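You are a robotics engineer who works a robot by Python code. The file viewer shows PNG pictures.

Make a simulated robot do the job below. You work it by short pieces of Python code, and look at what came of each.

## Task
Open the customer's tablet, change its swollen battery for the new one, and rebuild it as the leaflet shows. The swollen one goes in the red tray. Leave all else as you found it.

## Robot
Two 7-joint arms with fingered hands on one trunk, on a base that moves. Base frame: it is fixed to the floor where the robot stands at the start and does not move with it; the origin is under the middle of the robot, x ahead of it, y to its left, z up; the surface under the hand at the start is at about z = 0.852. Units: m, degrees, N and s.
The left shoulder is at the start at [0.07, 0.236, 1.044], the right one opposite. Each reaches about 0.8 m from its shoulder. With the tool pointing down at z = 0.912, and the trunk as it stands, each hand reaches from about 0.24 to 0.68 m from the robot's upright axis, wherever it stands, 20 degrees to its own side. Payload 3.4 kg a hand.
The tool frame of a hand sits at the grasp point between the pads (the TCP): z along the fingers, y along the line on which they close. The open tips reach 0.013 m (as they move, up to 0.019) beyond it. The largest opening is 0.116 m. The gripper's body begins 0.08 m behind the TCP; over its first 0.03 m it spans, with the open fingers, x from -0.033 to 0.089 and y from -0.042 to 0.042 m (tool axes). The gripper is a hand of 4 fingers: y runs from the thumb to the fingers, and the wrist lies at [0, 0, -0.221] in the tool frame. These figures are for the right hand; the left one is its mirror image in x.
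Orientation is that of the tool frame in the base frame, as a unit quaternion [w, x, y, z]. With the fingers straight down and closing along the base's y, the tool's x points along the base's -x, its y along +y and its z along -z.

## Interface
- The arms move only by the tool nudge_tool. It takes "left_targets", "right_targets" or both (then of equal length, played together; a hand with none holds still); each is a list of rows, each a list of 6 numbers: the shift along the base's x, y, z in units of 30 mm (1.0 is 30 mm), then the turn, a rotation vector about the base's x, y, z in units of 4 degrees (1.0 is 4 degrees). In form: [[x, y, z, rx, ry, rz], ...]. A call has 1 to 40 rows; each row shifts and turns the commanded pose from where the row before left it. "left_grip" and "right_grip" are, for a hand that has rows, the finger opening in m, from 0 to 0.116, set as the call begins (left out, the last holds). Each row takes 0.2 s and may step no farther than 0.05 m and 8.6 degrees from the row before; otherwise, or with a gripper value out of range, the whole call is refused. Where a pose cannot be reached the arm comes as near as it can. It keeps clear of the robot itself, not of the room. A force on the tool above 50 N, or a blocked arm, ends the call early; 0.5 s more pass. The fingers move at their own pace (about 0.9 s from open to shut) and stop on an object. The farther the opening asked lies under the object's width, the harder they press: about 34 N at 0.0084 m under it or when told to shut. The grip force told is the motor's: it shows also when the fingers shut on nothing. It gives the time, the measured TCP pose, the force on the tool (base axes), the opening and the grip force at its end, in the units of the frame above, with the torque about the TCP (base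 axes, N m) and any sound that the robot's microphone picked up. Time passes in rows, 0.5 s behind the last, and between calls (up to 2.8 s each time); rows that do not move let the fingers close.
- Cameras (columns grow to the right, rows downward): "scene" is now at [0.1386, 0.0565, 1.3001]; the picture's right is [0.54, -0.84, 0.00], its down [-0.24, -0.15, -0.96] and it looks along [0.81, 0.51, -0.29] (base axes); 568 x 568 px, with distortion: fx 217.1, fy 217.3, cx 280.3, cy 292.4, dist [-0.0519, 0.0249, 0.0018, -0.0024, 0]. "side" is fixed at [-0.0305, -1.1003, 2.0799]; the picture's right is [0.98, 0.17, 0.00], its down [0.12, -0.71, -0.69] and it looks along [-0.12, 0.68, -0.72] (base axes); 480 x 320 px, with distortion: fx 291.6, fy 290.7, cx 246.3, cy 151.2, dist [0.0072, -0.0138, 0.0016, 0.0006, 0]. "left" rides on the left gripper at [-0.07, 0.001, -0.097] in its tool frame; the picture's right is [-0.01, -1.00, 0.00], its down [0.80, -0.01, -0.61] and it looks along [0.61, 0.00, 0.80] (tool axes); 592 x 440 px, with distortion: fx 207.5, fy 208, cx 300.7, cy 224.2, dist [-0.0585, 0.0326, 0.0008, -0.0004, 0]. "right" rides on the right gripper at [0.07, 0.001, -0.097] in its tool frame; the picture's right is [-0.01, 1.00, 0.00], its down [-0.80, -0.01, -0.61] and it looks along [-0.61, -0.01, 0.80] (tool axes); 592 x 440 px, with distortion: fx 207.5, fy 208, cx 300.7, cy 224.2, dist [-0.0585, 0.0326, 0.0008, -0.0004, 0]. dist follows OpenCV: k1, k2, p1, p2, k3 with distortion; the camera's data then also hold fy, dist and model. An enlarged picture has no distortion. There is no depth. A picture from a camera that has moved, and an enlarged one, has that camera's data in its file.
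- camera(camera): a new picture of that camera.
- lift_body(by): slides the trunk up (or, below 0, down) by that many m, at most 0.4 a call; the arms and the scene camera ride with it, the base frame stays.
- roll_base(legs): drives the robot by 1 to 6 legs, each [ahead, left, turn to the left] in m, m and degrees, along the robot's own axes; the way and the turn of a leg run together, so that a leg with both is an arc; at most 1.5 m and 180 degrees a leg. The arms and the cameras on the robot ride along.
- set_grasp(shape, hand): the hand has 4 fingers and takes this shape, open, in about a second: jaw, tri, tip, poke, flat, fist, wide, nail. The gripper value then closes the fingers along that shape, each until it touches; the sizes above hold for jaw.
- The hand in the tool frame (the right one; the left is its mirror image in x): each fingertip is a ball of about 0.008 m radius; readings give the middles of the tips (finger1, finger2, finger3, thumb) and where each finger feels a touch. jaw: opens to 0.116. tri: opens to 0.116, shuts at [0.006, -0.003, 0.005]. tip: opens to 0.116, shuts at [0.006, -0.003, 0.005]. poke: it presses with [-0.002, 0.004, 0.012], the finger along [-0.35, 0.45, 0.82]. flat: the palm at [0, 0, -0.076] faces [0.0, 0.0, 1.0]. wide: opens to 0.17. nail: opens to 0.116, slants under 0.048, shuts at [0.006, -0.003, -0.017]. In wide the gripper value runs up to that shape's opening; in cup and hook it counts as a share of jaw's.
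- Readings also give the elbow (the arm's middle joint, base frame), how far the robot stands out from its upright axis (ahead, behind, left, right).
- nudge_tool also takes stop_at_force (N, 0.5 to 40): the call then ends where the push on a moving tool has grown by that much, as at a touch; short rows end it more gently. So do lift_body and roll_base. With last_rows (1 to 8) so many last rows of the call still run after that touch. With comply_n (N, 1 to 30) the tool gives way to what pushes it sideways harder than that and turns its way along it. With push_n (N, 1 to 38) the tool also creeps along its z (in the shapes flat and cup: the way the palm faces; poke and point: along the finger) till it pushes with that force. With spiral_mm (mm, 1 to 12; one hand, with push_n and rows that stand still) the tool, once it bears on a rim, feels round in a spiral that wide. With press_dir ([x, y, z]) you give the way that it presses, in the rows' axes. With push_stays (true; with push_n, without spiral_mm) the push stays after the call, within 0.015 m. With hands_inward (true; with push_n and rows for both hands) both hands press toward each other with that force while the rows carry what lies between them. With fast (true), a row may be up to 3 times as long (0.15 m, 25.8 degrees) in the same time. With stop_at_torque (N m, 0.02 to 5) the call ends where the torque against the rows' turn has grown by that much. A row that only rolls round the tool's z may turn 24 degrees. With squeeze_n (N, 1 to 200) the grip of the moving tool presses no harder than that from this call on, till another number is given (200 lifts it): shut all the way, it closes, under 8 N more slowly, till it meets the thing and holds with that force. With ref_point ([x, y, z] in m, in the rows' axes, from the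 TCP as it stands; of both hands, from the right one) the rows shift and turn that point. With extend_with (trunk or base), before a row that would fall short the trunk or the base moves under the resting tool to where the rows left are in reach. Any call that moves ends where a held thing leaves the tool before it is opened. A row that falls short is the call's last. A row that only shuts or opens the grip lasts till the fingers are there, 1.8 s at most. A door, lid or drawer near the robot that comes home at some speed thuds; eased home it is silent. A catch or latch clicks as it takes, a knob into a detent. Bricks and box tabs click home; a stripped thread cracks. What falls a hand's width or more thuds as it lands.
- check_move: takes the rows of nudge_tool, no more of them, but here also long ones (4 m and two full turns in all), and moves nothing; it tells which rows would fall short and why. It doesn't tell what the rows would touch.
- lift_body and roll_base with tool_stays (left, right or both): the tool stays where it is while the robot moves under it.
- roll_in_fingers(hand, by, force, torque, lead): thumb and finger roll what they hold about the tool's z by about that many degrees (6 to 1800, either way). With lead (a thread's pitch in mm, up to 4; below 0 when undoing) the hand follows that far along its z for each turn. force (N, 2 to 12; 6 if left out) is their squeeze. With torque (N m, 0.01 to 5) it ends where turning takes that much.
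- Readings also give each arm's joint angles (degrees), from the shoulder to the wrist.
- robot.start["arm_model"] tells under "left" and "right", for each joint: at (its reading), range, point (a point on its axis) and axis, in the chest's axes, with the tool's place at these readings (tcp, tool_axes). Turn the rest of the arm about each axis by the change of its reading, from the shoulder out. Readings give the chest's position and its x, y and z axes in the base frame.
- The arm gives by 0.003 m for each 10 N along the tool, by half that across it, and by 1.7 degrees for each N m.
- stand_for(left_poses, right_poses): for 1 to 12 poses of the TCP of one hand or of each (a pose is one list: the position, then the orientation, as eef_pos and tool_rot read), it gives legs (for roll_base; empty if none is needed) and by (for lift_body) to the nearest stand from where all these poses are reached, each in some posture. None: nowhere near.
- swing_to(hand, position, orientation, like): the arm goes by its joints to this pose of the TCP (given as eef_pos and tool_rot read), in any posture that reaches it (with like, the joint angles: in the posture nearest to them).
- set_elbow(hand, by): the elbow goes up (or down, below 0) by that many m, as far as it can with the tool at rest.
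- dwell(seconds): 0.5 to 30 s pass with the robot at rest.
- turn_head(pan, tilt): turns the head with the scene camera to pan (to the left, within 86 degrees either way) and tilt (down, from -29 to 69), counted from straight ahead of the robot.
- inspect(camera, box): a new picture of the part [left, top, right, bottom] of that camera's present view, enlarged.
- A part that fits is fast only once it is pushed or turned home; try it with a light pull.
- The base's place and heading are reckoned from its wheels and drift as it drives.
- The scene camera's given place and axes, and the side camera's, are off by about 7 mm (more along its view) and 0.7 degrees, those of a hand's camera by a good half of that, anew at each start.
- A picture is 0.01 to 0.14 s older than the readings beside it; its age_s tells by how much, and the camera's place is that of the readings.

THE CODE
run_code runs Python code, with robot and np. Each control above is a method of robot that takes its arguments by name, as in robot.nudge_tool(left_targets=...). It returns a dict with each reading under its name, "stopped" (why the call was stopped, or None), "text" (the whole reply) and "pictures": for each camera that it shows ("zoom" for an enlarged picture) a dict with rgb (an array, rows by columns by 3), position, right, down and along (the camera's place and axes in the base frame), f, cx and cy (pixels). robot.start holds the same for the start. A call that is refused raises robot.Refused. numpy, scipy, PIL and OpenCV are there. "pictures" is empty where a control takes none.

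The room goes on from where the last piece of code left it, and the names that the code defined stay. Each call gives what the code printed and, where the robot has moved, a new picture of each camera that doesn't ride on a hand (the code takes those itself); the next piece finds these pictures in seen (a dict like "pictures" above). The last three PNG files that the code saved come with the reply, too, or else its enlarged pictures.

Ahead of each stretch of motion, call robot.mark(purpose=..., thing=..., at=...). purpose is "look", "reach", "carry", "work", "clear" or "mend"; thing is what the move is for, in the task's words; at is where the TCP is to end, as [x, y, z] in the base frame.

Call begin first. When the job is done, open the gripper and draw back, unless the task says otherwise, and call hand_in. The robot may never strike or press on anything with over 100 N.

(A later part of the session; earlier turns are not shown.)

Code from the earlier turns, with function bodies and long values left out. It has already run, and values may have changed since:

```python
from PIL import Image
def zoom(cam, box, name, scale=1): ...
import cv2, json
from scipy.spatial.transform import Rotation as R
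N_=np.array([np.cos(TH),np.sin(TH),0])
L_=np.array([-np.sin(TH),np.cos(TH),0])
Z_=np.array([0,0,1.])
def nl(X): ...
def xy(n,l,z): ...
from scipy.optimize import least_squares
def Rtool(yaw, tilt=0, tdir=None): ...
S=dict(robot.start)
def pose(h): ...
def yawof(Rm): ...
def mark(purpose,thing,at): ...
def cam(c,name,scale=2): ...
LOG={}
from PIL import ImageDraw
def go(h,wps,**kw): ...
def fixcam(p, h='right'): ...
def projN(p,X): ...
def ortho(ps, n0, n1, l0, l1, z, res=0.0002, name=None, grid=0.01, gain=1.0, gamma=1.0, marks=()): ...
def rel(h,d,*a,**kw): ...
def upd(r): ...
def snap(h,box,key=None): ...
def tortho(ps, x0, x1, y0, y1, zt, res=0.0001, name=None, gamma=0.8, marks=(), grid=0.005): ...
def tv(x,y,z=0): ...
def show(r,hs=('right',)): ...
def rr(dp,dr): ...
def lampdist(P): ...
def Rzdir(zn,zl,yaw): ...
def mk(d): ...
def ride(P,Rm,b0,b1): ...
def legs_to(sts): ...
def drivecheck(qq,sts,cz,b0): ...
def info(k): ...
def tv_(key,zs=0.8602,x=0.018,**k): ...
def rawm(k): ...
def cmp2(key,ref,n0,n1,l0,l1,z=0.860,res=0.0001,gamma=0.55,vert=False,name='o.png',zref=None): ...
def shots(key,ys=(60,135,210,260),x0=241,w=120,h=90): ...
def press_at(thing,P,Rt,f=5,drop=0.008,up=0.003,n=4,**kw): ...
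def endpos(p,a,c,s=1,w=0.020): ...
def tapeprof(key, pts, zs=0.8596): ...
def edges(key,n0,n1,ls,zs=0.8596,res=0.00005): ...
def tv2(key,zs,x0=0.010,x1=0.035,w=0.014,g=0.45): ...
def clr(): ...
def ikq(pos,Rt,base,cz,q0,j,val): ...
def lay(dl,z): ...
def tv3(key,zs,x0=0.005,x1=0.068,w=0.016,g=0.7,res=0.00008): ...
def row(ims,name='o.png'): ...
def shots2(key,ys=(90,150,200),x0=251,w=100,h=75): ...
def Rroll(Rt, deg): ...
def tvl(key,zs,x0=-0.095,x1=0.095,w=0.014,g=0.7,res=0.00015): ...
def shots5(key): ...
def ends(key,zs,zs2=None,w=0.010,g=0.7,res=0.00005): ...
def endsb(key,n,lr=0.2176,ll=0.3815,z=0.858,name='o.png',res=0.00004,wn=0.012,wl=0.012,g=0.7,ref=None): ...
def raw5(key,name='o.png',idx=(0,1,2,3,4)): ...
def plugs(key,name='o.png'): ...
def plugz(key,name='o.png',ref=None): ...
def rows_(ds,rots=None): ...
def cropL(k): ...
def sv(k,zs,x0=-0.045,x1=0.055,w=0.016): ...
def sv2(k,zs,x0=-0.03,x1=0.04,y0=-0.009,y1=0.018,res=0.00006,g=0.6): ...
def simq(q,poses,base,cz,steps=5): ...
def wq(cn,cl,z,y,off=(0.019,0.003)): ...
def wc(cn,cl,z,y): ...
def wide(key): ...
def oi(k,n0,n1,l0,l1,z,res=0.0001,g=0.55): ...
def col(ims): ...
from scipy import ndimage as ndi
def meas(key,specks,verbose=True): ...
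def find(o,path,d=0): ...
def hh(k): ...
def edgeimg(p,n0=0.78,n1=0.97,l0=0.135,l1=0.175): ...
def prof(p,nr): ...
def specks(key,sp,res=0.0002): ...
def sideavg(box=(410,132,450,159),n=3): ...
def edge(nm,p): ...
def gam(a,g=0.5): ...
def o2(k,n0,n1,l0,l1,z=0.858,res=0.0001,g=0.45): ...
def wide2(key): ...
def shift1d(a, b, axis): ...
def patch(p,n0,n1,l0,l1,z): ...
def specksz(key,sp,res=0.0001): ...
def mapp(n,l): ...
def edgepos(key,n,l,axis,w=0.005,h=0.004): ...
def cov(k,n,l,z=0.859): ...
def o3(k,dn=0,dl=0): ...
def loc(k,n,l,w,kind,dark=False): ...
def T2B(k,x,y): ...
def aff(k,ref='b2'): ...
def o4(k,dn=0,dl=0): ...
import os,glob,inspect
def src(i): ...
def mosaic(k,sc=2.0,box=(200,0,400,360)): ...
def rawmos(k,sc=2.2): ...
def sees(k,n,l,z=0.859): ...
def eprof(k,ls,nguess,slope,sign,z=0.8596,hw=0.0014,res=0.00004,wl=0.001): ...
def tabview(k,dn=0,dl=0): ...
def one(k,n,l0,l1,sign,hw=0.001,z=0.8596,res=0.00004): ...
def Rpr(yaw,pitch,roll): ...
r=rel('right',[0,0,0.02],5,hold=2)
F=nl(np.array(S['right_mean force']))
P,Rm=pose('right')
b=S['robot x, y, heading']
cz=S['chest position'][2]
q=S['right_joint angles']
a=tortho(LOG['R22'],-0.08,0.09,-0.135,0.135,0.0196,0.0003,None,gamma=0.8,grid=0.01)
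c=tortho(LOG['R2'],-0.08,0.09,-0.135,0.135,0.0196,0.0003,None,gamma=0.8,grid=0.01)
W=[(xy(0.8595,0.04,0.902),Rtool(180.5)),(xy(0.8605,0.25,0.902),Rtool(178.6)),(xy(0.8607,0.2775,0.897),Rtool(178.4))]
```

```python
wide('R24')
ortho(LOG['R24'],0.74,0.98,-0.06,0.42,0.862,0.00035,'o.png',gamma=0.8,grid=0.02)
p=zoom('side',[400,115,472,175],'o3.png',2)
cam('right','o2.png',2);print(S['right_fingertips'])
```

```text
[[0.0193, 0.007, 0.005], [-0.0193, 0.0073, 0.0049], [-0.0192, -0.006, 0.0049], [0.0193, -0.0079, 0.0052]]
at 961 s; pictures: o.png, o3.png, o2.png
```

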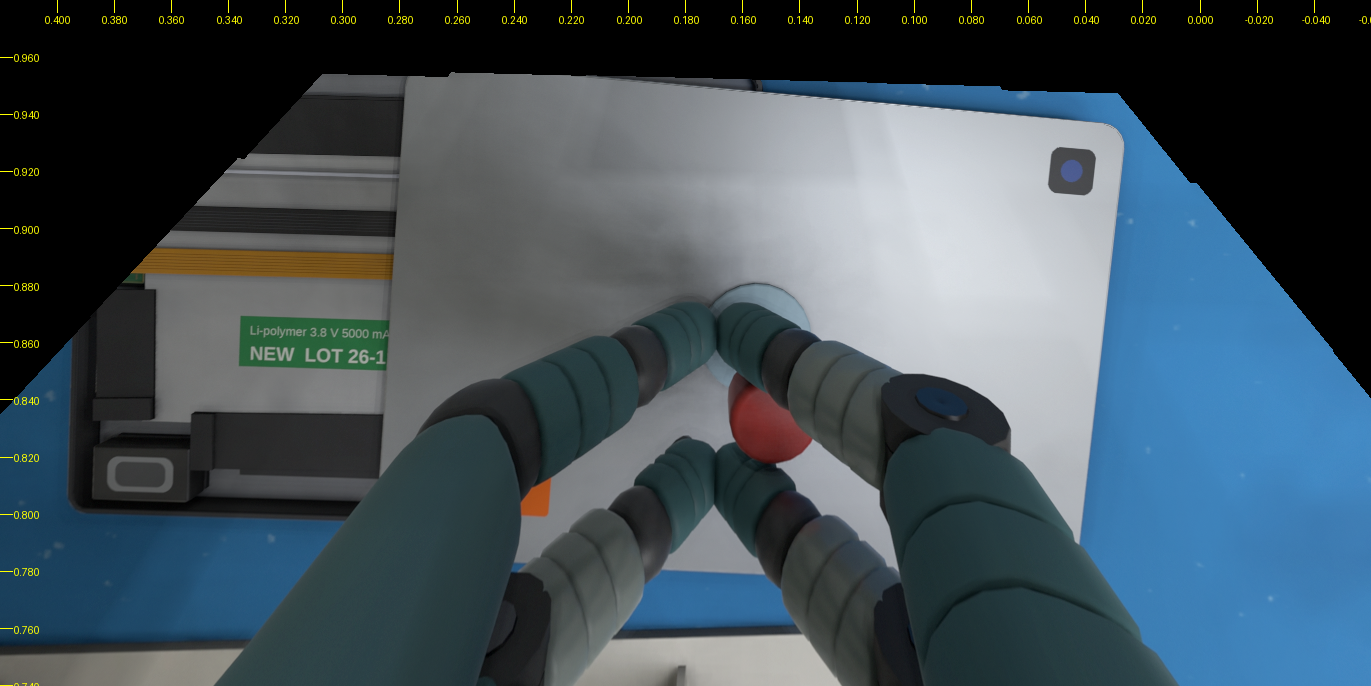

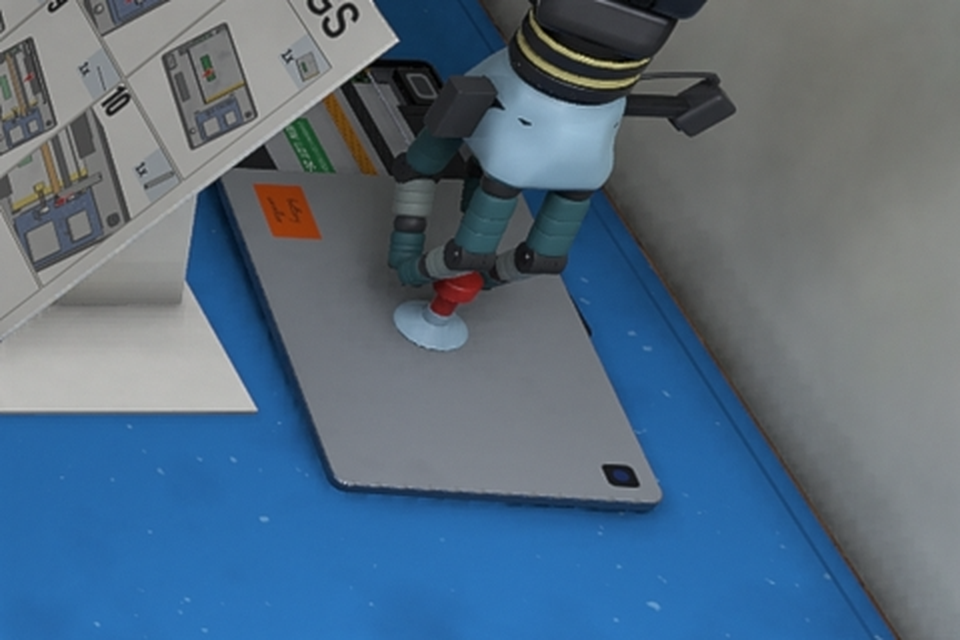

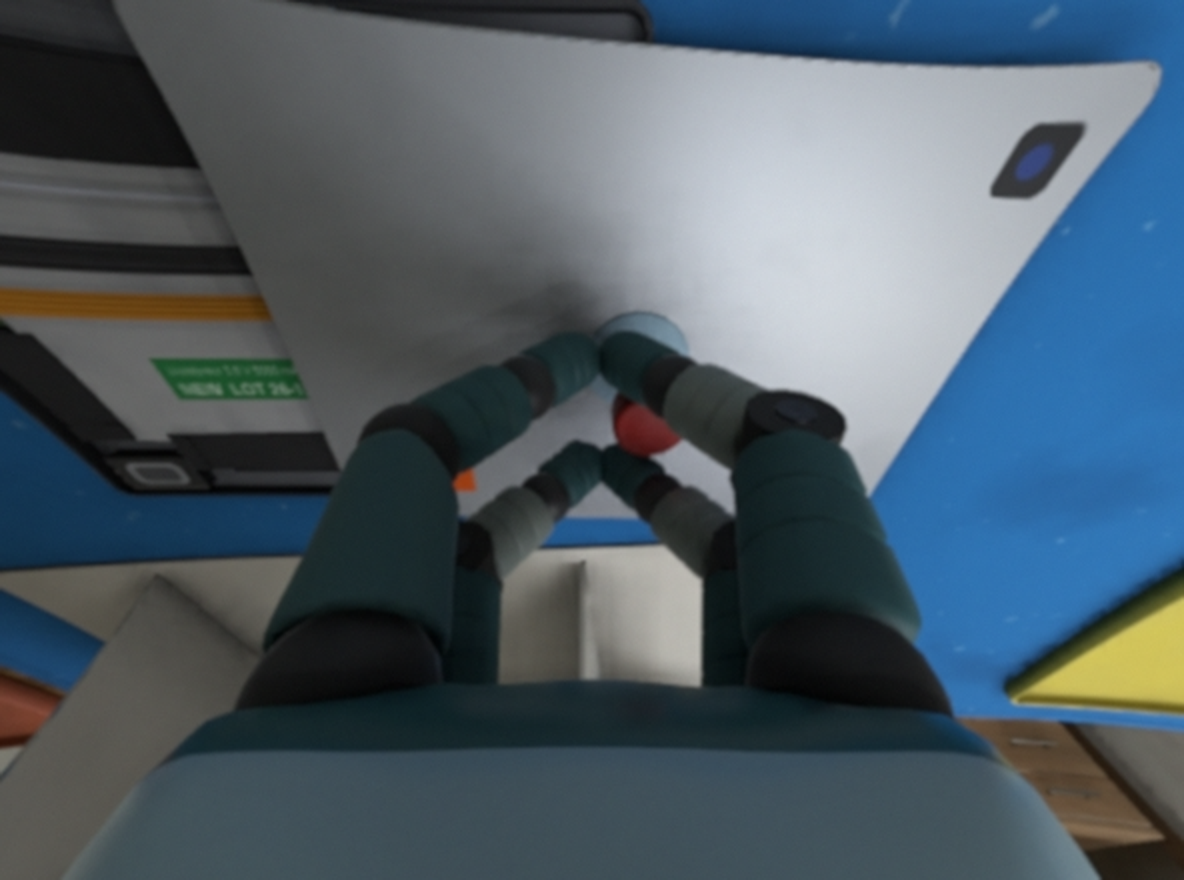

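```python
CW,CH=0.2462,0.168
def cover_R(x): return R.from_euler('zxy',x[3:6],degrees=True).as_matrix()   # in bench axes (n,l,z)
def b2w(X): X=np.asarray(X);return X[...,0:1]*N_+X[...,1:2]*L_+X[...,2:3]*Z_
def samp(ps,X):
    out=np.zeros(X.shape,np.float32);W=np.zeros(X.shape[:2],np.float32)
    for p in ps:
        p=fixcam(p);u,v,d=projN(p,X);H,Wd=p['rgb'].shape[:2]
        w=np.clip(np.minimum(np.minimum(u,Wd-1-u),np.minimum(v,H-1-v)),0,40)*(d>0)
        if not w.any(): continue
        out+=cv2.remap(p['rgb'],u.astype(np.float32),v.astype(np.float32),cv2.INTER_CUBIC)*w[...,None];W+=w
    return out/np.maximum(W,1e-9)[...,None]
def cview(k,x,res=0.00025,m=0.012,name=None,g=0.7):
    a=np.arange(CH/2+m,-CH/2-m,-res);c=np.arange(CW/2+m,-CW/2-m,-res)
    T=np.stack(np.broadcast_arrays(a[:,None],c[None,:],np.array(0.)),-1)
    im=samp(LOG[k],b2w(T@cover_R(x).T+x[:3]));im=Image.fromarray((255*np.clip(im/255,0,1)**g).astype(np.uint8));d=ImageDraw.Draw(im)
    for yy in (m/res,(CH+m)/res):
        for xx in np.arange(m/res,(CW+m)/res,24): d.point([(xx+i,yy) for i in range(6)],fill=(255,0,255))
    for xx in (m/res,(CW+m)/res):
        for yy in np.arange(m/res,(CH+m)/res,24): d.point([(xx,yy+i) for i in range(6)],fill=(255,0,255))
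    if name: im.save(name)
    return im
x19=np.array([0.8737,-0.0021,0.857,1.05,0,0]);x24=np.array([0.863,0.156,0.862,-4,0,0]);x1=np.array([0.8768,0.2762,0.8618,-1.6,0,0])
cview('R19',x19,name='o.png');cview('R24',x24,name='o2.png');cview('R1',x1,name='o3.png');0
```

```text
at 961 s; pictures: o.png, o2.png, o3.png
```

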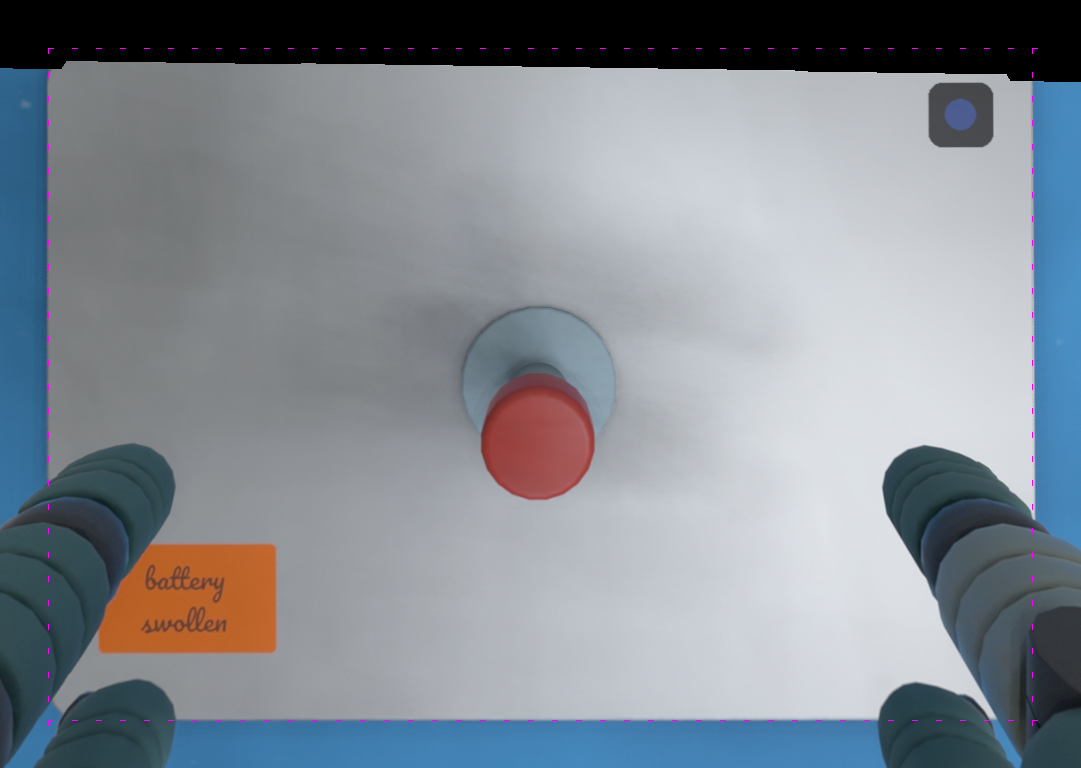

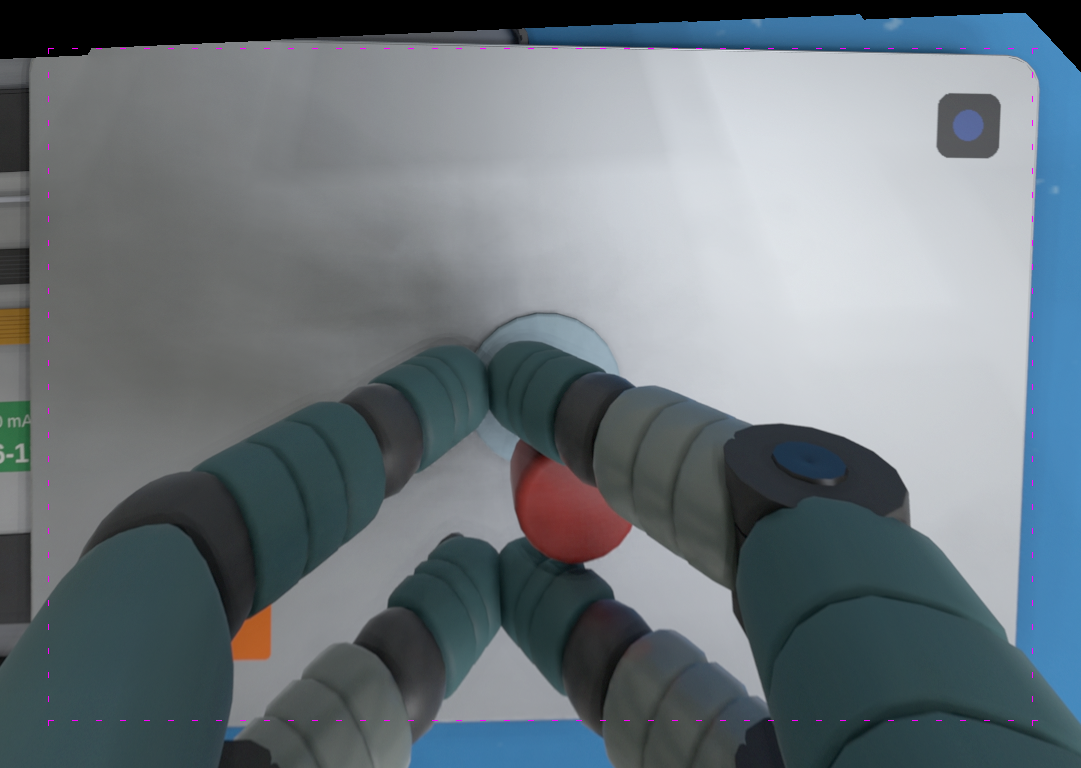

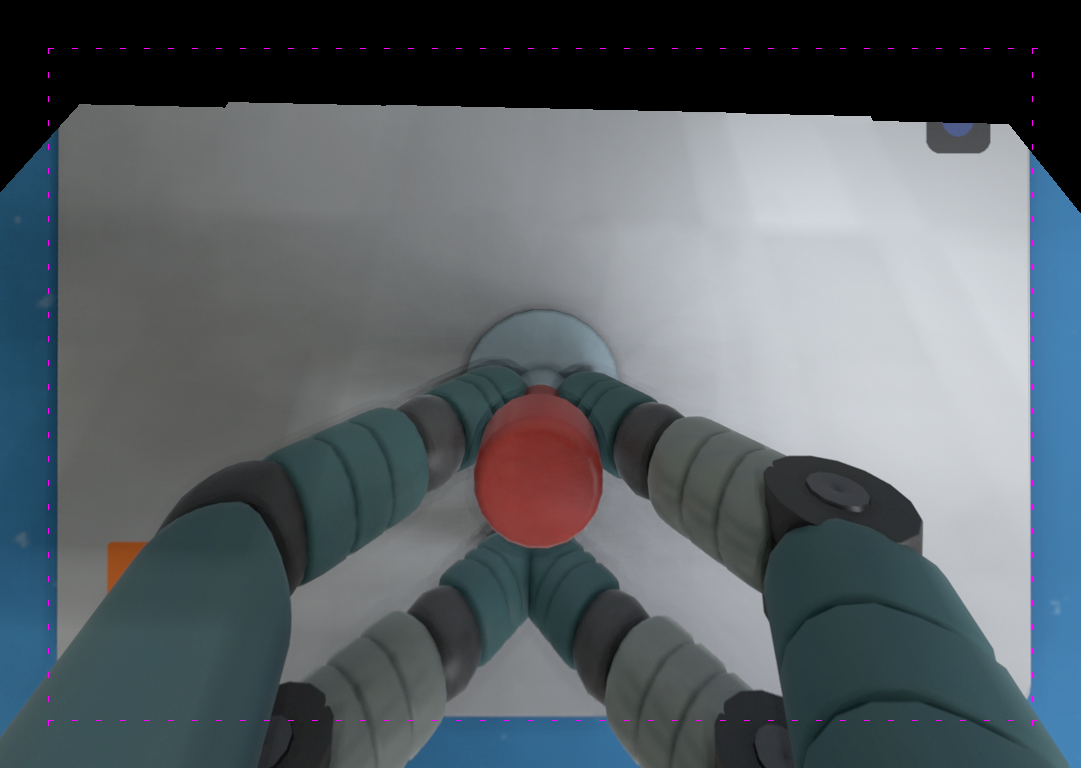

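```python
CW,CH=0.245,0.168
def cedges(k,x,hw=0.007,res=0.0001):
    pts=[];Rc=cover_R(x)
    for side,vals in(('L',np.arange(-0.07,0.071,0.01)),('R',np.arange(-0.07,0.071,0.01)),('N',np.arange(-0.11,0.111,0.01)),('F',np.arange(-0.11,0.111,0.01))):
        for s in vals:
            t=np.arange(-hw,hw,res);u=s+np.arange(-0.0015,0.0016,0.0003)
            if side in'LR': sg=1 if side=='L' else -1;T=np.stack(np.broadcast_arrays(u[None,:],sg*(CW/2+t[:,None]),np.array(0.)),-1)
            else: sg=1 if side=='F' else -1;T=np.stack(np.broadcast_arrays(sg*(CH/2+t[:,None]),u[None,:],np.array(0.)),-1)
            im=samp(LOG[k],b2w(T@Rc.T+x[:3]))
            if im.sum(-1).min()<1: continue
            pr=ndi.gaussian_filter1d(im.mean(1),2,axis=0);ins=pr[:8].mean(0)
            if ins.max()-ins.min()>0.13*ins.max() or ins.mean()<35: continue
            rr=pr[:,0];gr=-np.gradient(rr);i=int(np.argmax(gr))
            if gr[i]<0.035*ins[0] or i<10 or i>len(t)-6: continue
            if abs(rr[max(0,i-9)]-ins[0])>0.25*ins[0]: continue
            o=pr[min(len(t)-1,i+10):].mean(0) if i+10<len(t) else pr[-1]
            if o[1]>1.25*o[0] and o[2]<1.15*o[1]: continue  # a finger
            pts.append((side,T[i,len(u)//2]@Rc.T+x[:3]))
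    return pts
def cfit(k,x,hw=0.007,fix=None,quiet=False):
    C=nl(fixcam(LOG[k][0])['position']);x=np.array(x,float)
    for it in range(2):
        pts=cedges(k,x,hw if it==0 else 0.003)
        def res_(y):
            Rc=cover_R(y);nn=Rc[:,2];o=[]
            for sd,X in pts:
                d=X-C;Y=C+d*((y[:3]-C)@nn)/(d@nn);T=Rc.T@(Y-y[:3])
                o.append({'L':T[1]-CW/2,'R':T[1]+CW/2,'N':T[0]+CH/2,'F':T[0]-CH/2}[sd])
            return np.r_[np.array(o)*1e3,0.02*y[4:6]]
        s=least_squares(res_,x,loss='soft_l1',f_scale=0.15,x_scale=[1e-3,1e-3,1e-3,.3,.3,.3]);x=s.x
    if not quiet: print(k,'centre',x[:3].round(4),'yaw %.2f'%x[3],'normal',cover_R(x)[:,2].round(4),{sd:sum(p[0]==sd for p in pts) for sd in'LRNF'},'med res %.2f'%np.median(np.abs(s.fun[:-2])))
    return x
X19=cfit('R19',x19);X1=cfit('R1',x1);X24=cfit('R24',x24)
for k in('C13','C19','C22'): cfit(k,x1)
cview('R24',X24,name='o2.png');Image.new('RGB',(8,8)).save('o.png');Image.new('RGB',(8,8)).save('o3.png')
```

```text
R19 centre [ 0.875  -0.0018  0.8582] yaw 1.20 normal [0.0035 0.0034 1.    ] {'L': 10, 'R': 10, 'N': 18, 'F': 0} med res 0.00
R1 centre [0.877  0.2754 0.8609] yaw -1.58 normal [ 0.0025 -0.0006  1.    ] {'L': 12, 'R': 13, 'N': 4, 'F': 0} med res 0.00
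R24 centre [0.8631 0.1562 0.8647] yaw -5.00 normal [-0.03   -0.0261  0.9992] {'L': 8, 'R': 14, 'N': 5, 'F': 14} med res 0.04
C13 centre [0.8776 0.275  0.862 ] yaw -1.56 normal [0.0025 0.0007 1.    ] {'L': 13, 'R': 13, 'N': 3, 'F': 0} med res 0.00
C19 centre [0.877  0.2757 0.8613] yaw -1.66 normal [0.001  0.0001 1.    ] {'L': 8, 'R': 7, 'N': 14, 'F': 0} med res 0.00
C22 centre [0.8791 0.2677 0.8628] yaw -1.66 normal [-0.0013 -0.0687  0.9976] {'L': 12, 'R': 13, 'N': 5, 'F': 0} med res 0.02
at 961 s; pictures: o2.png, o.png, o3.png
```

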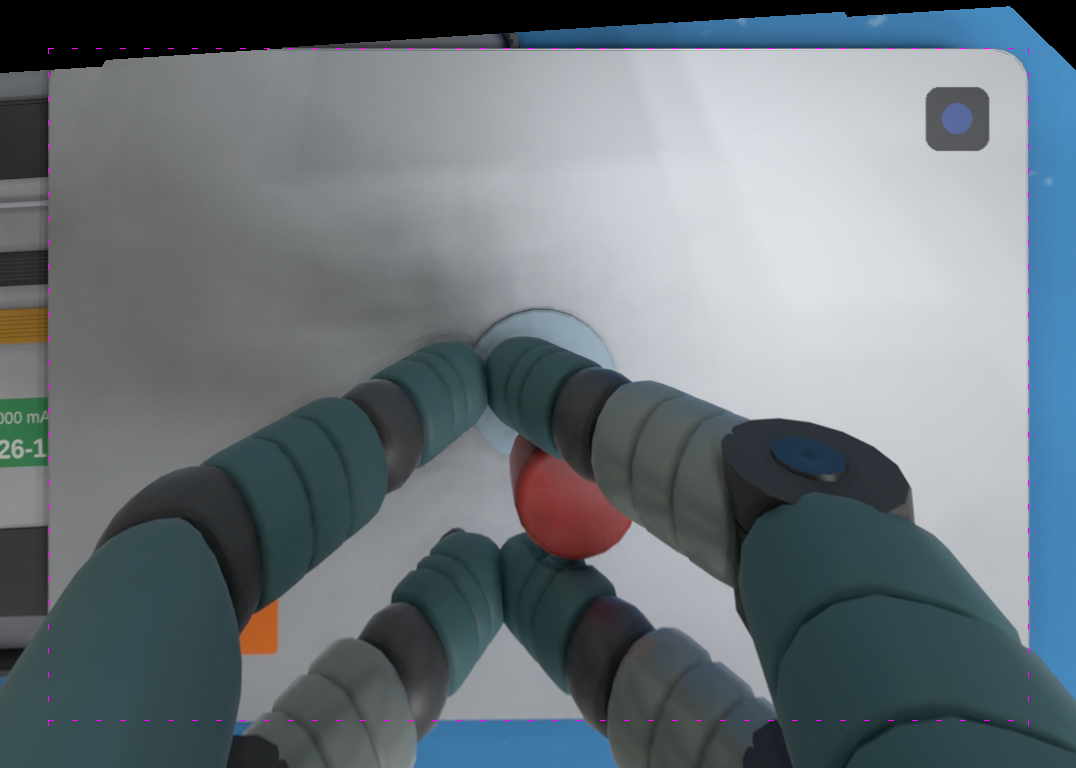

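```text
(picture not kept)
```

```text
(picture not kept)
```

```python
def intool(k,x):
    P,Rm=LOG[k][0]['pose'];return Rm.T@(b2w(x[:3])-P),Rm.T@b2w(cover_R(x)[:,2])
def guess(k,off=(0.019,0.001,0.0196),dyaw=0):
    P,Rm=LOG[k][0]['pose'];return np.r_[nl(P+Rm@np.array(off)),yawof(Rm)-180+dyaw,0,0]
for k in('C8','C9','C13','C19','R1','R2','R3','R22'):
    try:
        x=cfit(k,guess(k,dyaw=2 if k=='R3' else 0),quiet=True);t,nn=intool(k,x);print(k,t.round(4),nn.round(3),'yaw',round(x[3],2),round(yawof(LOG[k][0]['pose'][1]),2))
    except Exception as e: print(k,e)
row([Image.fromarray(LOG[k]['rgb']).resize((444,333)) for k in('C2','C3','C20','C21')],'o2.png')
row([Image.fromarray(LOG[k]['rgb']).resize((444,333)) for k in('R20','R21','R3z','R1z')],'o3.png')
```

```text
C8 [ 0.0194 -0.0023  0.0212] [-0.006 -0.032 -0.999] yaw -1.34 178.34
C9 [ 0.0195 -0.0025  0.0213] [-0.004 -0.03  -1.   ] yaw -1.51 178.39
C13 [ 0.0199 -0.004   0.0212] [-0.003 -0.037 -0.999] yaw -1.57 177.86
C19 [0.019  0.001  0.0196] [ 0.003 -0.    -1.   ] yaw -2.31 177.69
R1 [0.0188 0.0014 0.0181] [ 0.008  0.005 -1.   ] yaw -1.59 177.57
R2 [0.0188 0.0016 0.0184] [ 0.007 -0.005 -1.   ] yaw -1.73 177.52
R3 [0.0172 0.0014 0.0185] [-0.     0.002 -1.   ] yaw 1.35 178.13
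R22 [0.0162 0.0009 0.0184] [-0.007  0.027 -1.   ] yaw 1.18 181.3
at 961 s; pictures: o2.png, o3.png
```

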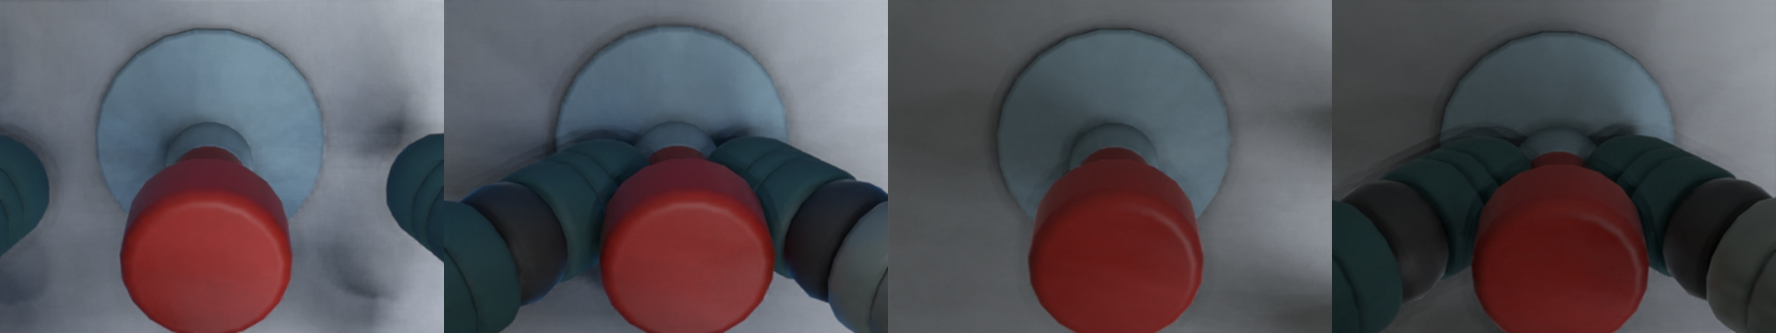

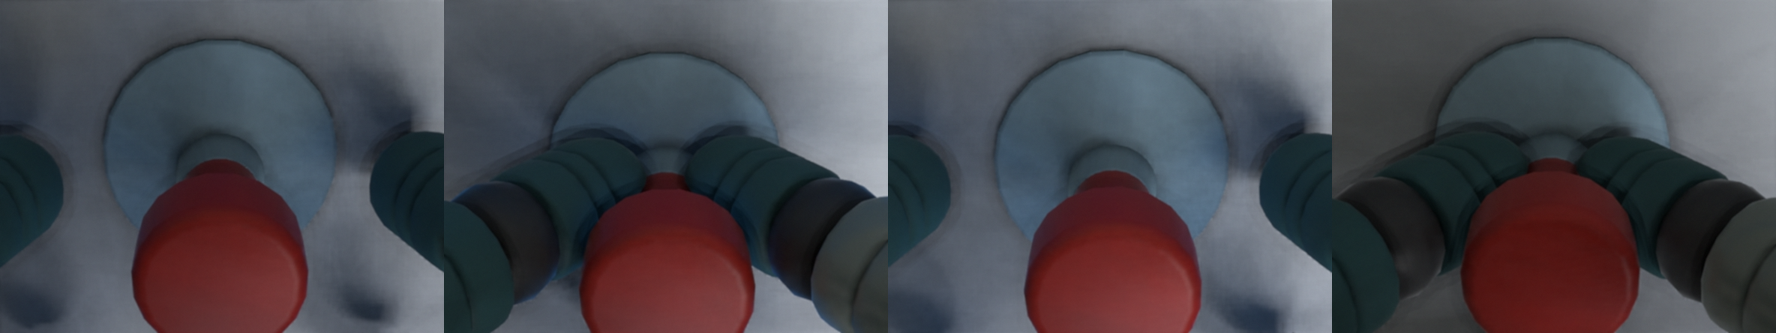

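```python
def handfor(x,off=(0.0203,0.0015,0.021)):
    nn=b2w(cover_R(x)[:,2]);Rt=Rtool(180+x[3]);Rt=R.align_vectors([nn],[Z_])[0].as_matrix()@Rt
    return b2w(x[:3])-Rt@np.array(off),Rt
T,Rt=handfor(X24);print(nl(T),nl(Rt[:,2]),yawof(Rt))
P,Rm=pose('right');b=S['robot x, y, heading'];cz=S['chest position'][2];q=S['right_joint angles']
print(simq(q,[(T,Rt)],b,cz))
mark('mend','suction cup on the dropped cover',T)
r=upd(robot.nudge_tool(right_targets=rows_([0.002*Z_,-0.004*L_+0.002*Z_,-0.006*L_]),right_grip=0.056));show(r)
r=go('right',[(T+0.012*Z_,Rt),(T+0.001*Z_,Rt)],v=0.008,w=2,hold=1,stop_at_force=4)
a=snap('right',[241,130,361,220],'R25z');wide('R25')
x=cfit('R25',X24);print(intool('R25',x))
row([Image.fromarray(LOG[k]['rgb']) for k in('R25z','C2','R20')],'o3.png');Image.new('RGB',(8,8)).save('o2.png')
```

```text
[0.8424 0.1589 0.8851] [ 0.03    0.0261 -0.9992] 175.0202691245501
({'err': np.float64(0.0), 'clr': np.float64(0.113), 'lamp': np.float64(0.115), 'jump': 6, 'mar': 29}, [array([ 13., 117., -81., 104., -62.,  23., -24.])])
right nl [0.8625 0.1598 0.9072] yaw 179.1 z [-0.002 -0.006 -1.   ] F [ 0.3  0.4 -0.5] T [-0.02, -0.02, -0.02] w 0.0553 gf 0.0 q [19, 117, -82, 99, -55, 33, -36] elb 0.26
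  t 962.0 
right nl [0.8432 0.1584 0.8871] yaw 175.3 z [ 0.031  0.031 -0.999] F [-0.3  0.5  0.7] T [0.01, -0.03, 0.01] w 0.0557 gf 0.0 q [14, 117, -81, 104, -60, 23, -26] elb 0.26
  t 963.8 
R25 centre [0.8647 0.1555 0.8657] yaw -4.92 normal [-0.0282 -0.0364  0.9989] {'L': 3, 'R': 9, 'N': 10, 'F': 0} med res 0.01
(array([0.0211, 0.0018, 0.022 ]), array([ 0.0033,  0.0047, -1.    ]))
at 964 s; pictures: scene, side, o3.png, o2.png
```

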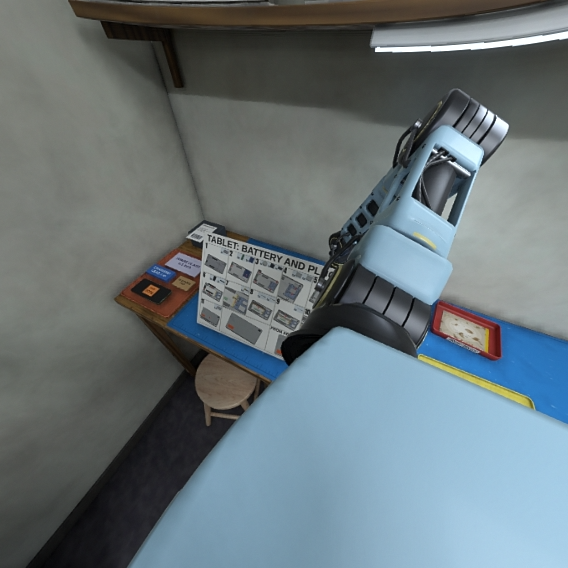

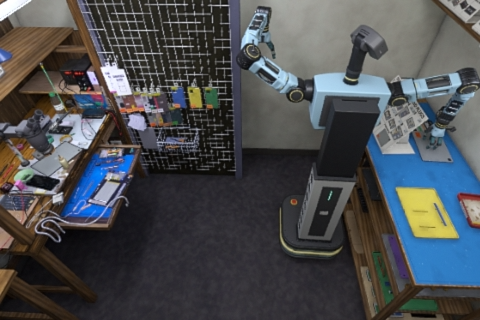

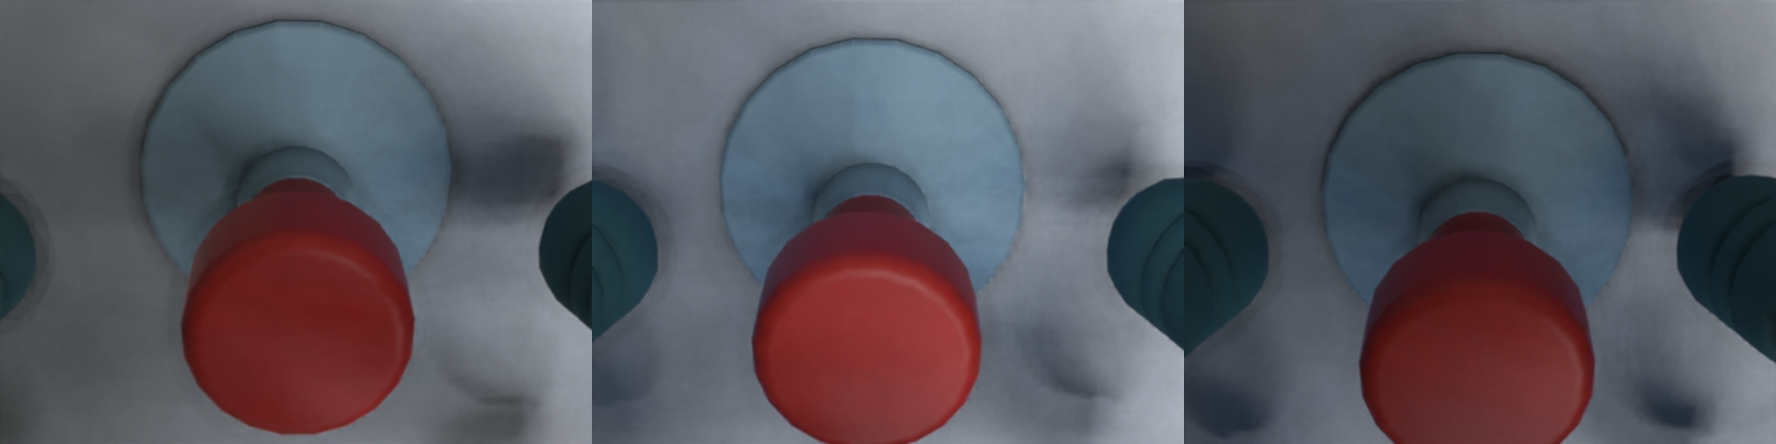

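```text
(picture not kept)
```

```python
r=rel('right',tv(0.0018,0,-0.0008),2,hold=1)
a=snap('right',[241,130,361,220],'R26z')
def cuptop(p):
    im=p['rgb'].astype(float)[:,270:325].mean((1,2));gr=np.gradient(ndi.gaussian_filter1d(im,1));return int(np.argmin(gr[5:110]))+5
print([cuptop(LOG[k]) for k in('R25z','R26z','C2','C3','C20','C21','R20','R21')])
if 32<=cuptop(a)<=41:
    r=upd(robot.nudge_tool(right_targets=[[0]*6]*2,right_grip=0.0,squeeze_n=25));show(r);print(S['right_fingertips'])
c=snap('right',[241,130,361,220],'R27z');print(cuptop(c))
row([Image.fromarray(LOG[k]['rgb']) for k in('R26z','R27z','C3')],'o3.png')
```

```text
right nl [0.843  0.1589 0.8851] yaw 175.2 z [ 0.028  0.031 -0.999] F [ 0.2 -0.1  0.1] T [0.0, 0.03, 0.01] w 0.0557 gf 0.2 q [14, 116, -81, 104, -60, 23, -26] elb 0.26
  t 964.6 
[18, 29, 37, 31, 36, 40, 51, 68]
29
at 965 s; pictures: scene, side, o3.png
```

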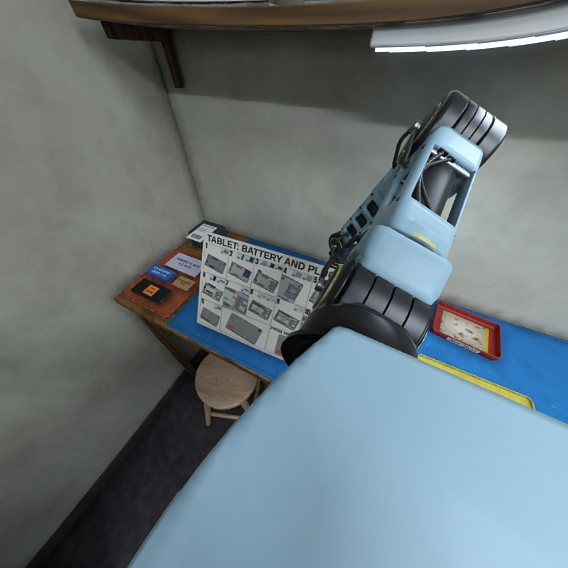

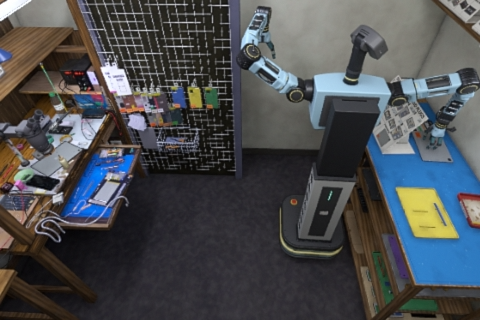

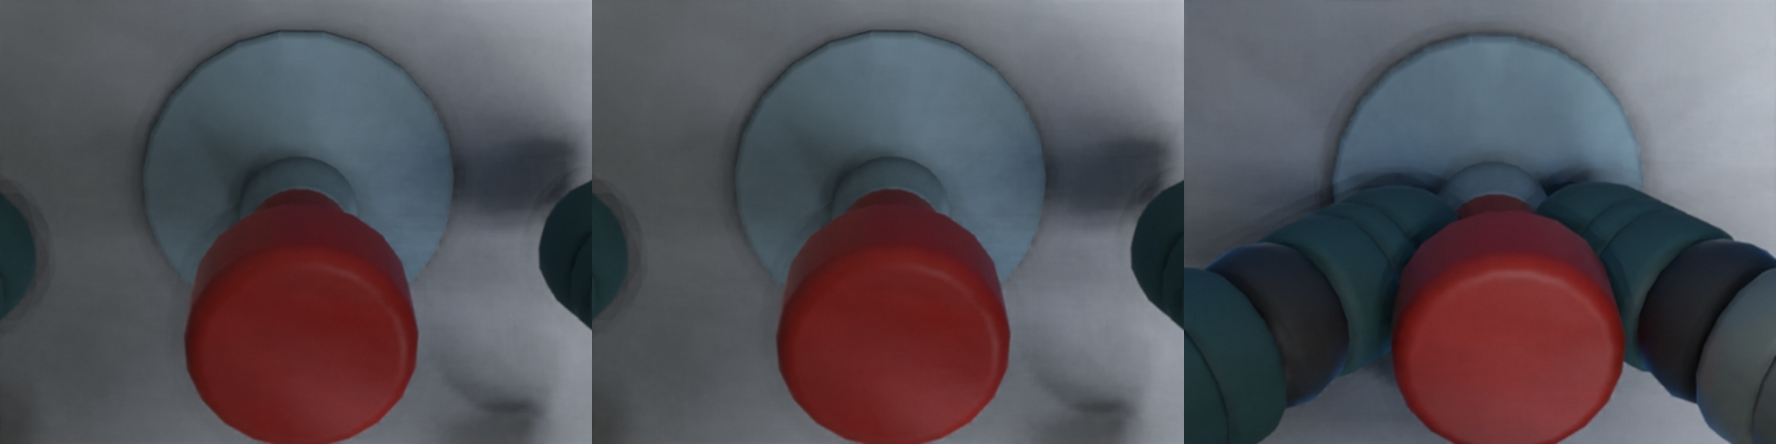

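```python
r=upd(robot.nudge_tool(right_targets=rows_([tv(0.0011,0,0.0006)])+[[0]*6]*4,right_grip=0.0,squeeze_n=25));show(r);print(S['right_fingertips'])
c=snap('right',[241,130,361,220],'R27z');print(cuptop(c))
wide('R27');x=cfit('R27',X24);print(intool('R27',x))
row([Image.fromarray(LOG[k]['rgb']) for k in('R27z','C3','C21')],'o3.png')
```

```text
right nl [0.8448 0.1579 0.8859] yaw 175.3 z [ 0.03   0.03  -0.999] F [-0.2 -0.3  0.1] T [0.01, 0.03, 0.0] w 0.0149 gf 0.1 q [14, 116, -82, 103, -59, 23, -27] elb 0.26
  t 966.2 right_mean force: [-0.01, 0.01, -0.19]
[[0.0186, 0.0167, 0.0052], [-0.019, 0.0166, 0.0048], [-0.0195, -0.0158, 0.0049], [0.0187, -0.0135, 0.0055]]
43
R27 centre [0.8637 0.1554 0.8648] yaw -4.83 normal [-0.0279 -0.0336  0.999 ] {'L': 6, 'R': 12, 'N': 5, 'F': 0} med res 0.00
(array([0.0185, 0.0016, 0.0215]), array([ 0.0027,  0.0035, -1.    ]))
at 966 s; pictures: scene, side, o3.png
```

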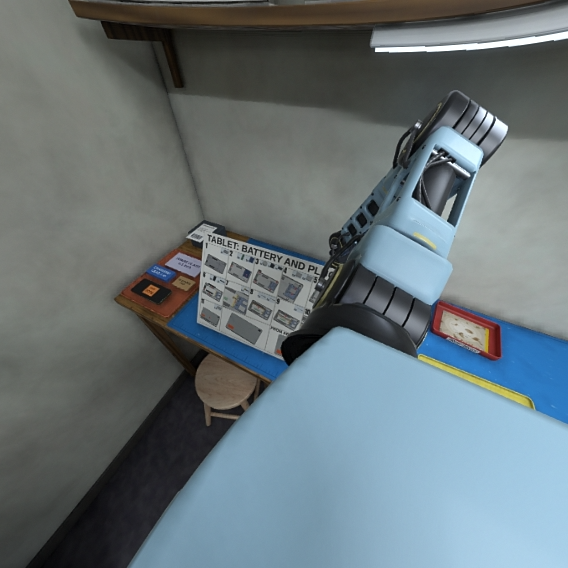

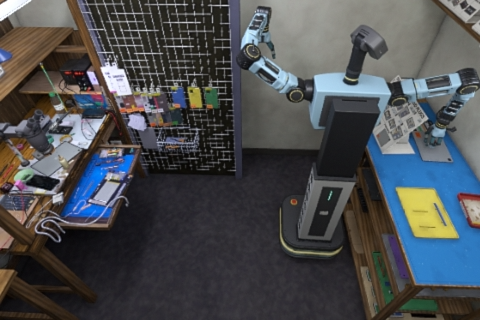

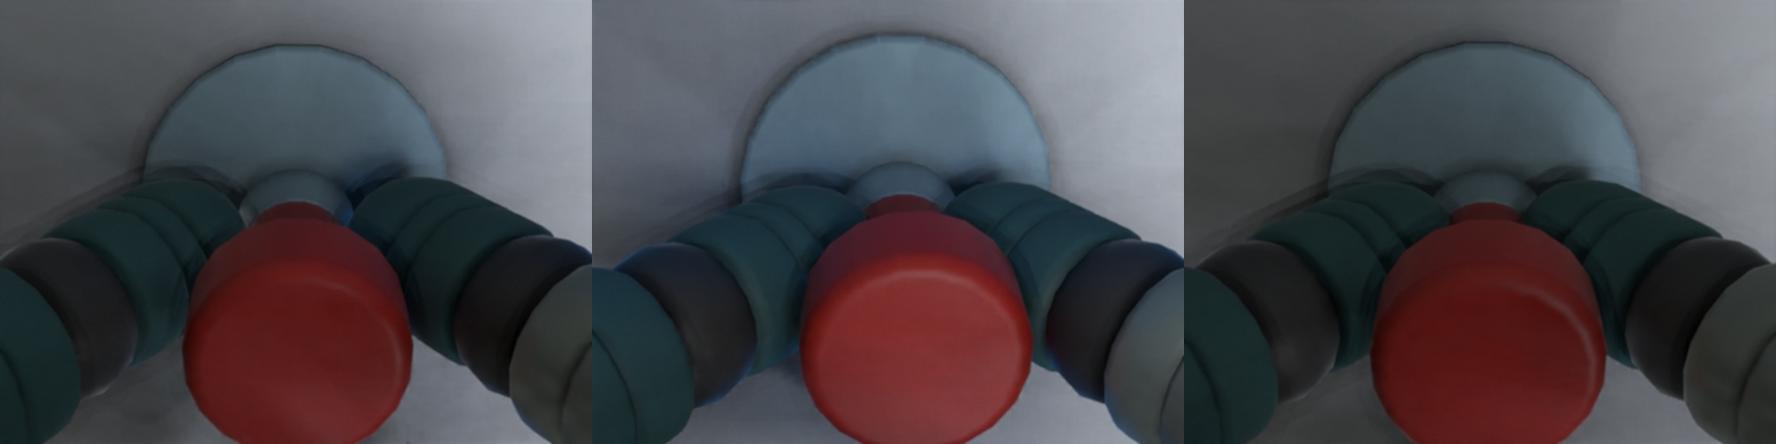

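```python
c=snap('right',[241,130,361,220],'R28z');print(cuptop(c))
wide('R28');x=cfit('R28',X24);print(intool('R28',x))
row([Image.fromarray(LOG[k]['rgb']) for k in('R28z','C3','C21')],'o3.png')
```

```text
43
R28 centre [0.8637 0.1554 0.8648] yaw -4.83 normal [-0.0279 -0.0336  0.999 ] {'L': 6, 'R': 12, 'N': 5, 'F': 0} med res 0.00
(array([0.0185, 0.0016, 0.0215]), array([ 0.0027,  0.0035, -1.    ]))
at 966 s; pictures: o3.png
```

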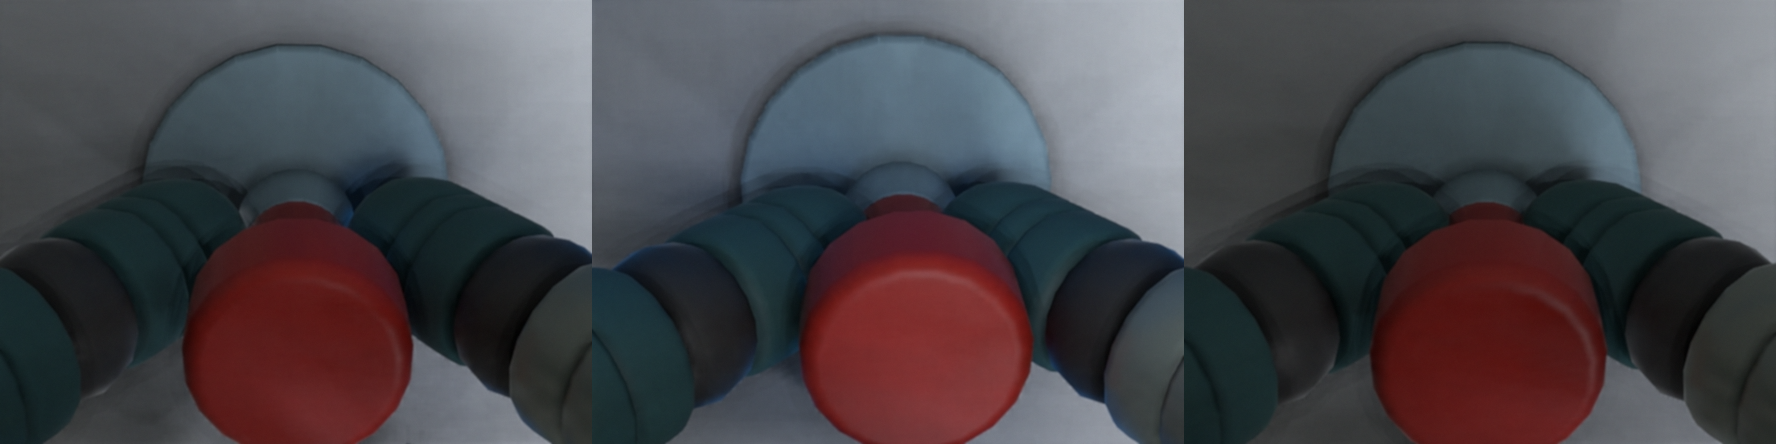

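```python
r=upd(robot.nudge_tool(right_targets=rows_([tv(-0.0008,0,0)])+[[0]*6],right_grip=0.018));show(r)
c=snap('right',[241,130,361,220],'R29z');print(cuptop(c))
if 30<=cuptop(c)<=40:
    r=upd(robot.nudge_tool(right_targets=[[0]*6]*2,right_grip=0.0,squeeze_n=25));show(r);print(S['right_fingertips'])
c=snap('right',[241,130,361,220],'R30z');print(cuptop(c))
wide('R30');x=cfit('R30',X24);print(intool('R30',x))
row([Image.fromarray(LOG[k]['rgb']) for k in('R29z','R30z','C3')],'o3.png')
```

```text
right nl [0.8442 0.159  0.8858] yaw 175.3 z [ 0.032  0.028 -0.999] F [ 0.9 -0.1  0.2] T [0.01, -0.01, -0.01] w 0.0188 gf 0.0 q [14, 116, -81, 104, -60, 23, -26] elb 0.26
  t 967.3 
31
right nl [0.8442 0.1591 0.8854] yaw 175.3 z [ 0.032  0.027 -0.999] F [0.5 0.2 0.1] T [-0.03, 0.02, -0.02] w 0.0029 gf 24.5 q [14, 116, -81, 104, -60, 23, -26] elb 0.26
  t 968.8 right_mean force: [-0.14, 0.16, 0.07] | right_touch: [[0.0189, 0.0079, 0.0037], -, -, [0.0193, -0.0042, 0.0049]]
[[0.0188, 0.0127, 0.0047], [-0.0191, 0.0059, 0.0045], [-0.0189, -0.0039, 0.0035], [0.0187, -0.0073, 0.004]]
32
R30 centre [0.8644 0.1551 0.8651] yaw -4.90 normal [-0.029  -0.0358  0.9989] {'L': 7, 'R': 13, 'N': 3, 'F': 0} med res 0.00
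(array([0.0198, 0.003 , 0.0209]), array([ 0.0034,  0.0083, -1.    ]))
at 969 s; pictures: scene, side, o3.png
```

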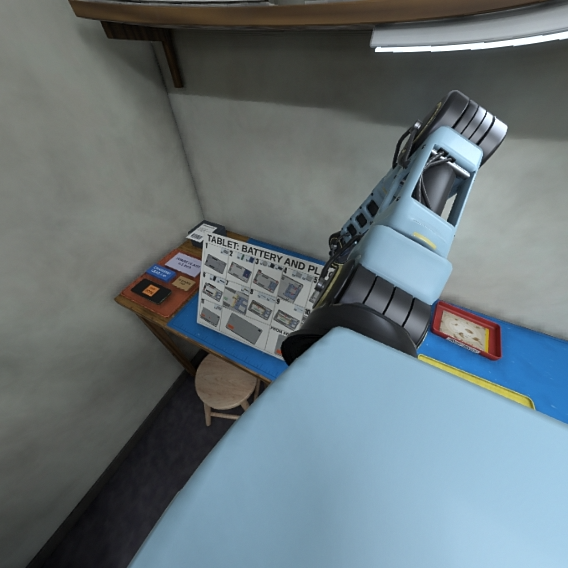

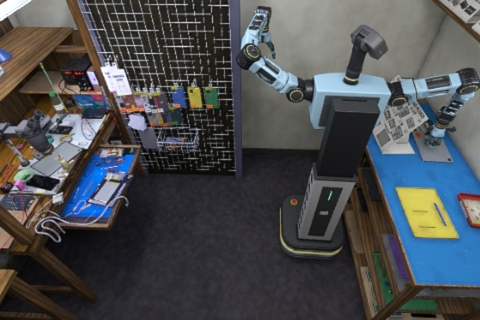

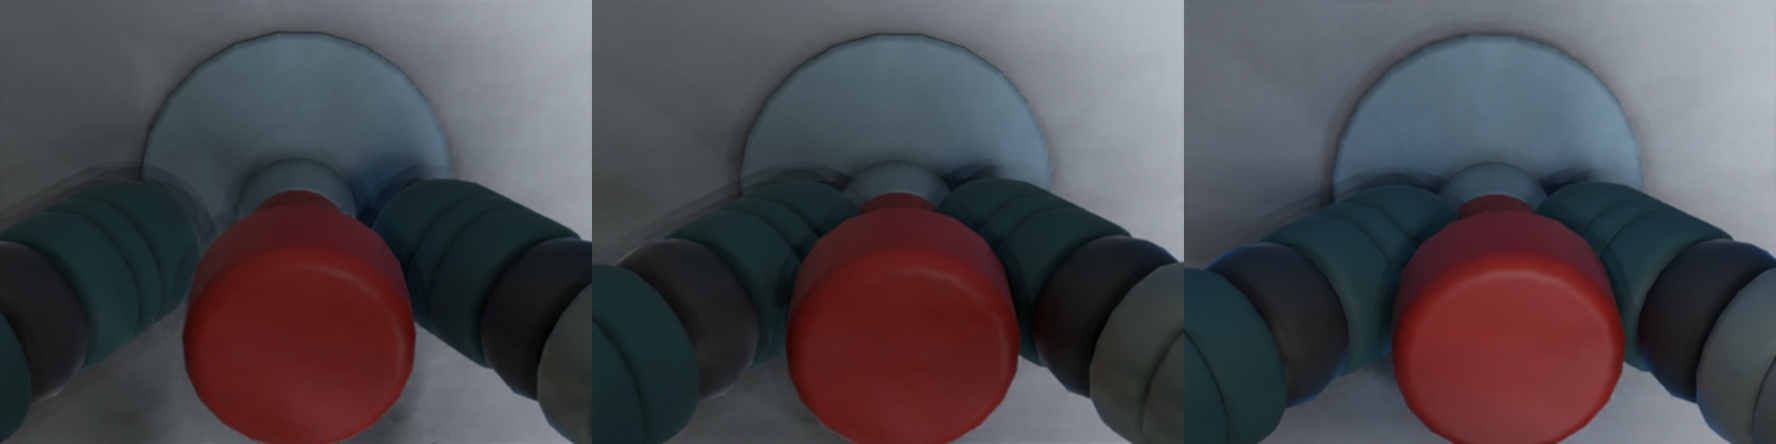

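```python
P,Rm=pose('right')
mark('carry','back cover',xy(0.857,0.279,0.883))
r=go('right',[(P+0.009*Z_,Rm),(P+0.017*Z_+0.004*N_+0.004*L_,Rtool(176.0))],v=0.005,w=1.5,hold=2,stop_at_force=6)
c=snap('right',[241,130,361,220],'R31z');print(cuptop(c))
wide('R31');x=cfit('R31',guess('R31',(0.0198,0.002,0.021)));print(intool('R31',x))
p=zoom('side',[400,115,472,175],'o3.png',2)
```

```text
right nl [0.8463 0.1618 0.9025] yaw 175.7 z [-0.004  0.005 -1.   ] F [ 0.7 -0.9 -1.3] T [-0.02, 0.04, 0.0] w 0.0029 gf 24.8 q [16, 118, -80, 102, -57, 29, -30] elb 0.26
  t 970.3 right_mean force: [-0.12, 0.17, -0.71] | right_touch: [[0.0193, 0.0076, 0.0041], -, -, [0.019, -0.0044, 0.0039]]
32
R31 centre [0.8657 0.1554 0.8815] yaw -4.34 normal [ 0.0049 -0.0503  0.9987] {'L': 7, 'R': 13, 'N': 4, 'F': 0} med res 0.00
(array([0.0199, 0.005 , 0.0208]), array([ 0.0048,  0.0452, -0.999 ]))
at 970 s; pictures: scene, side, o3.png
```

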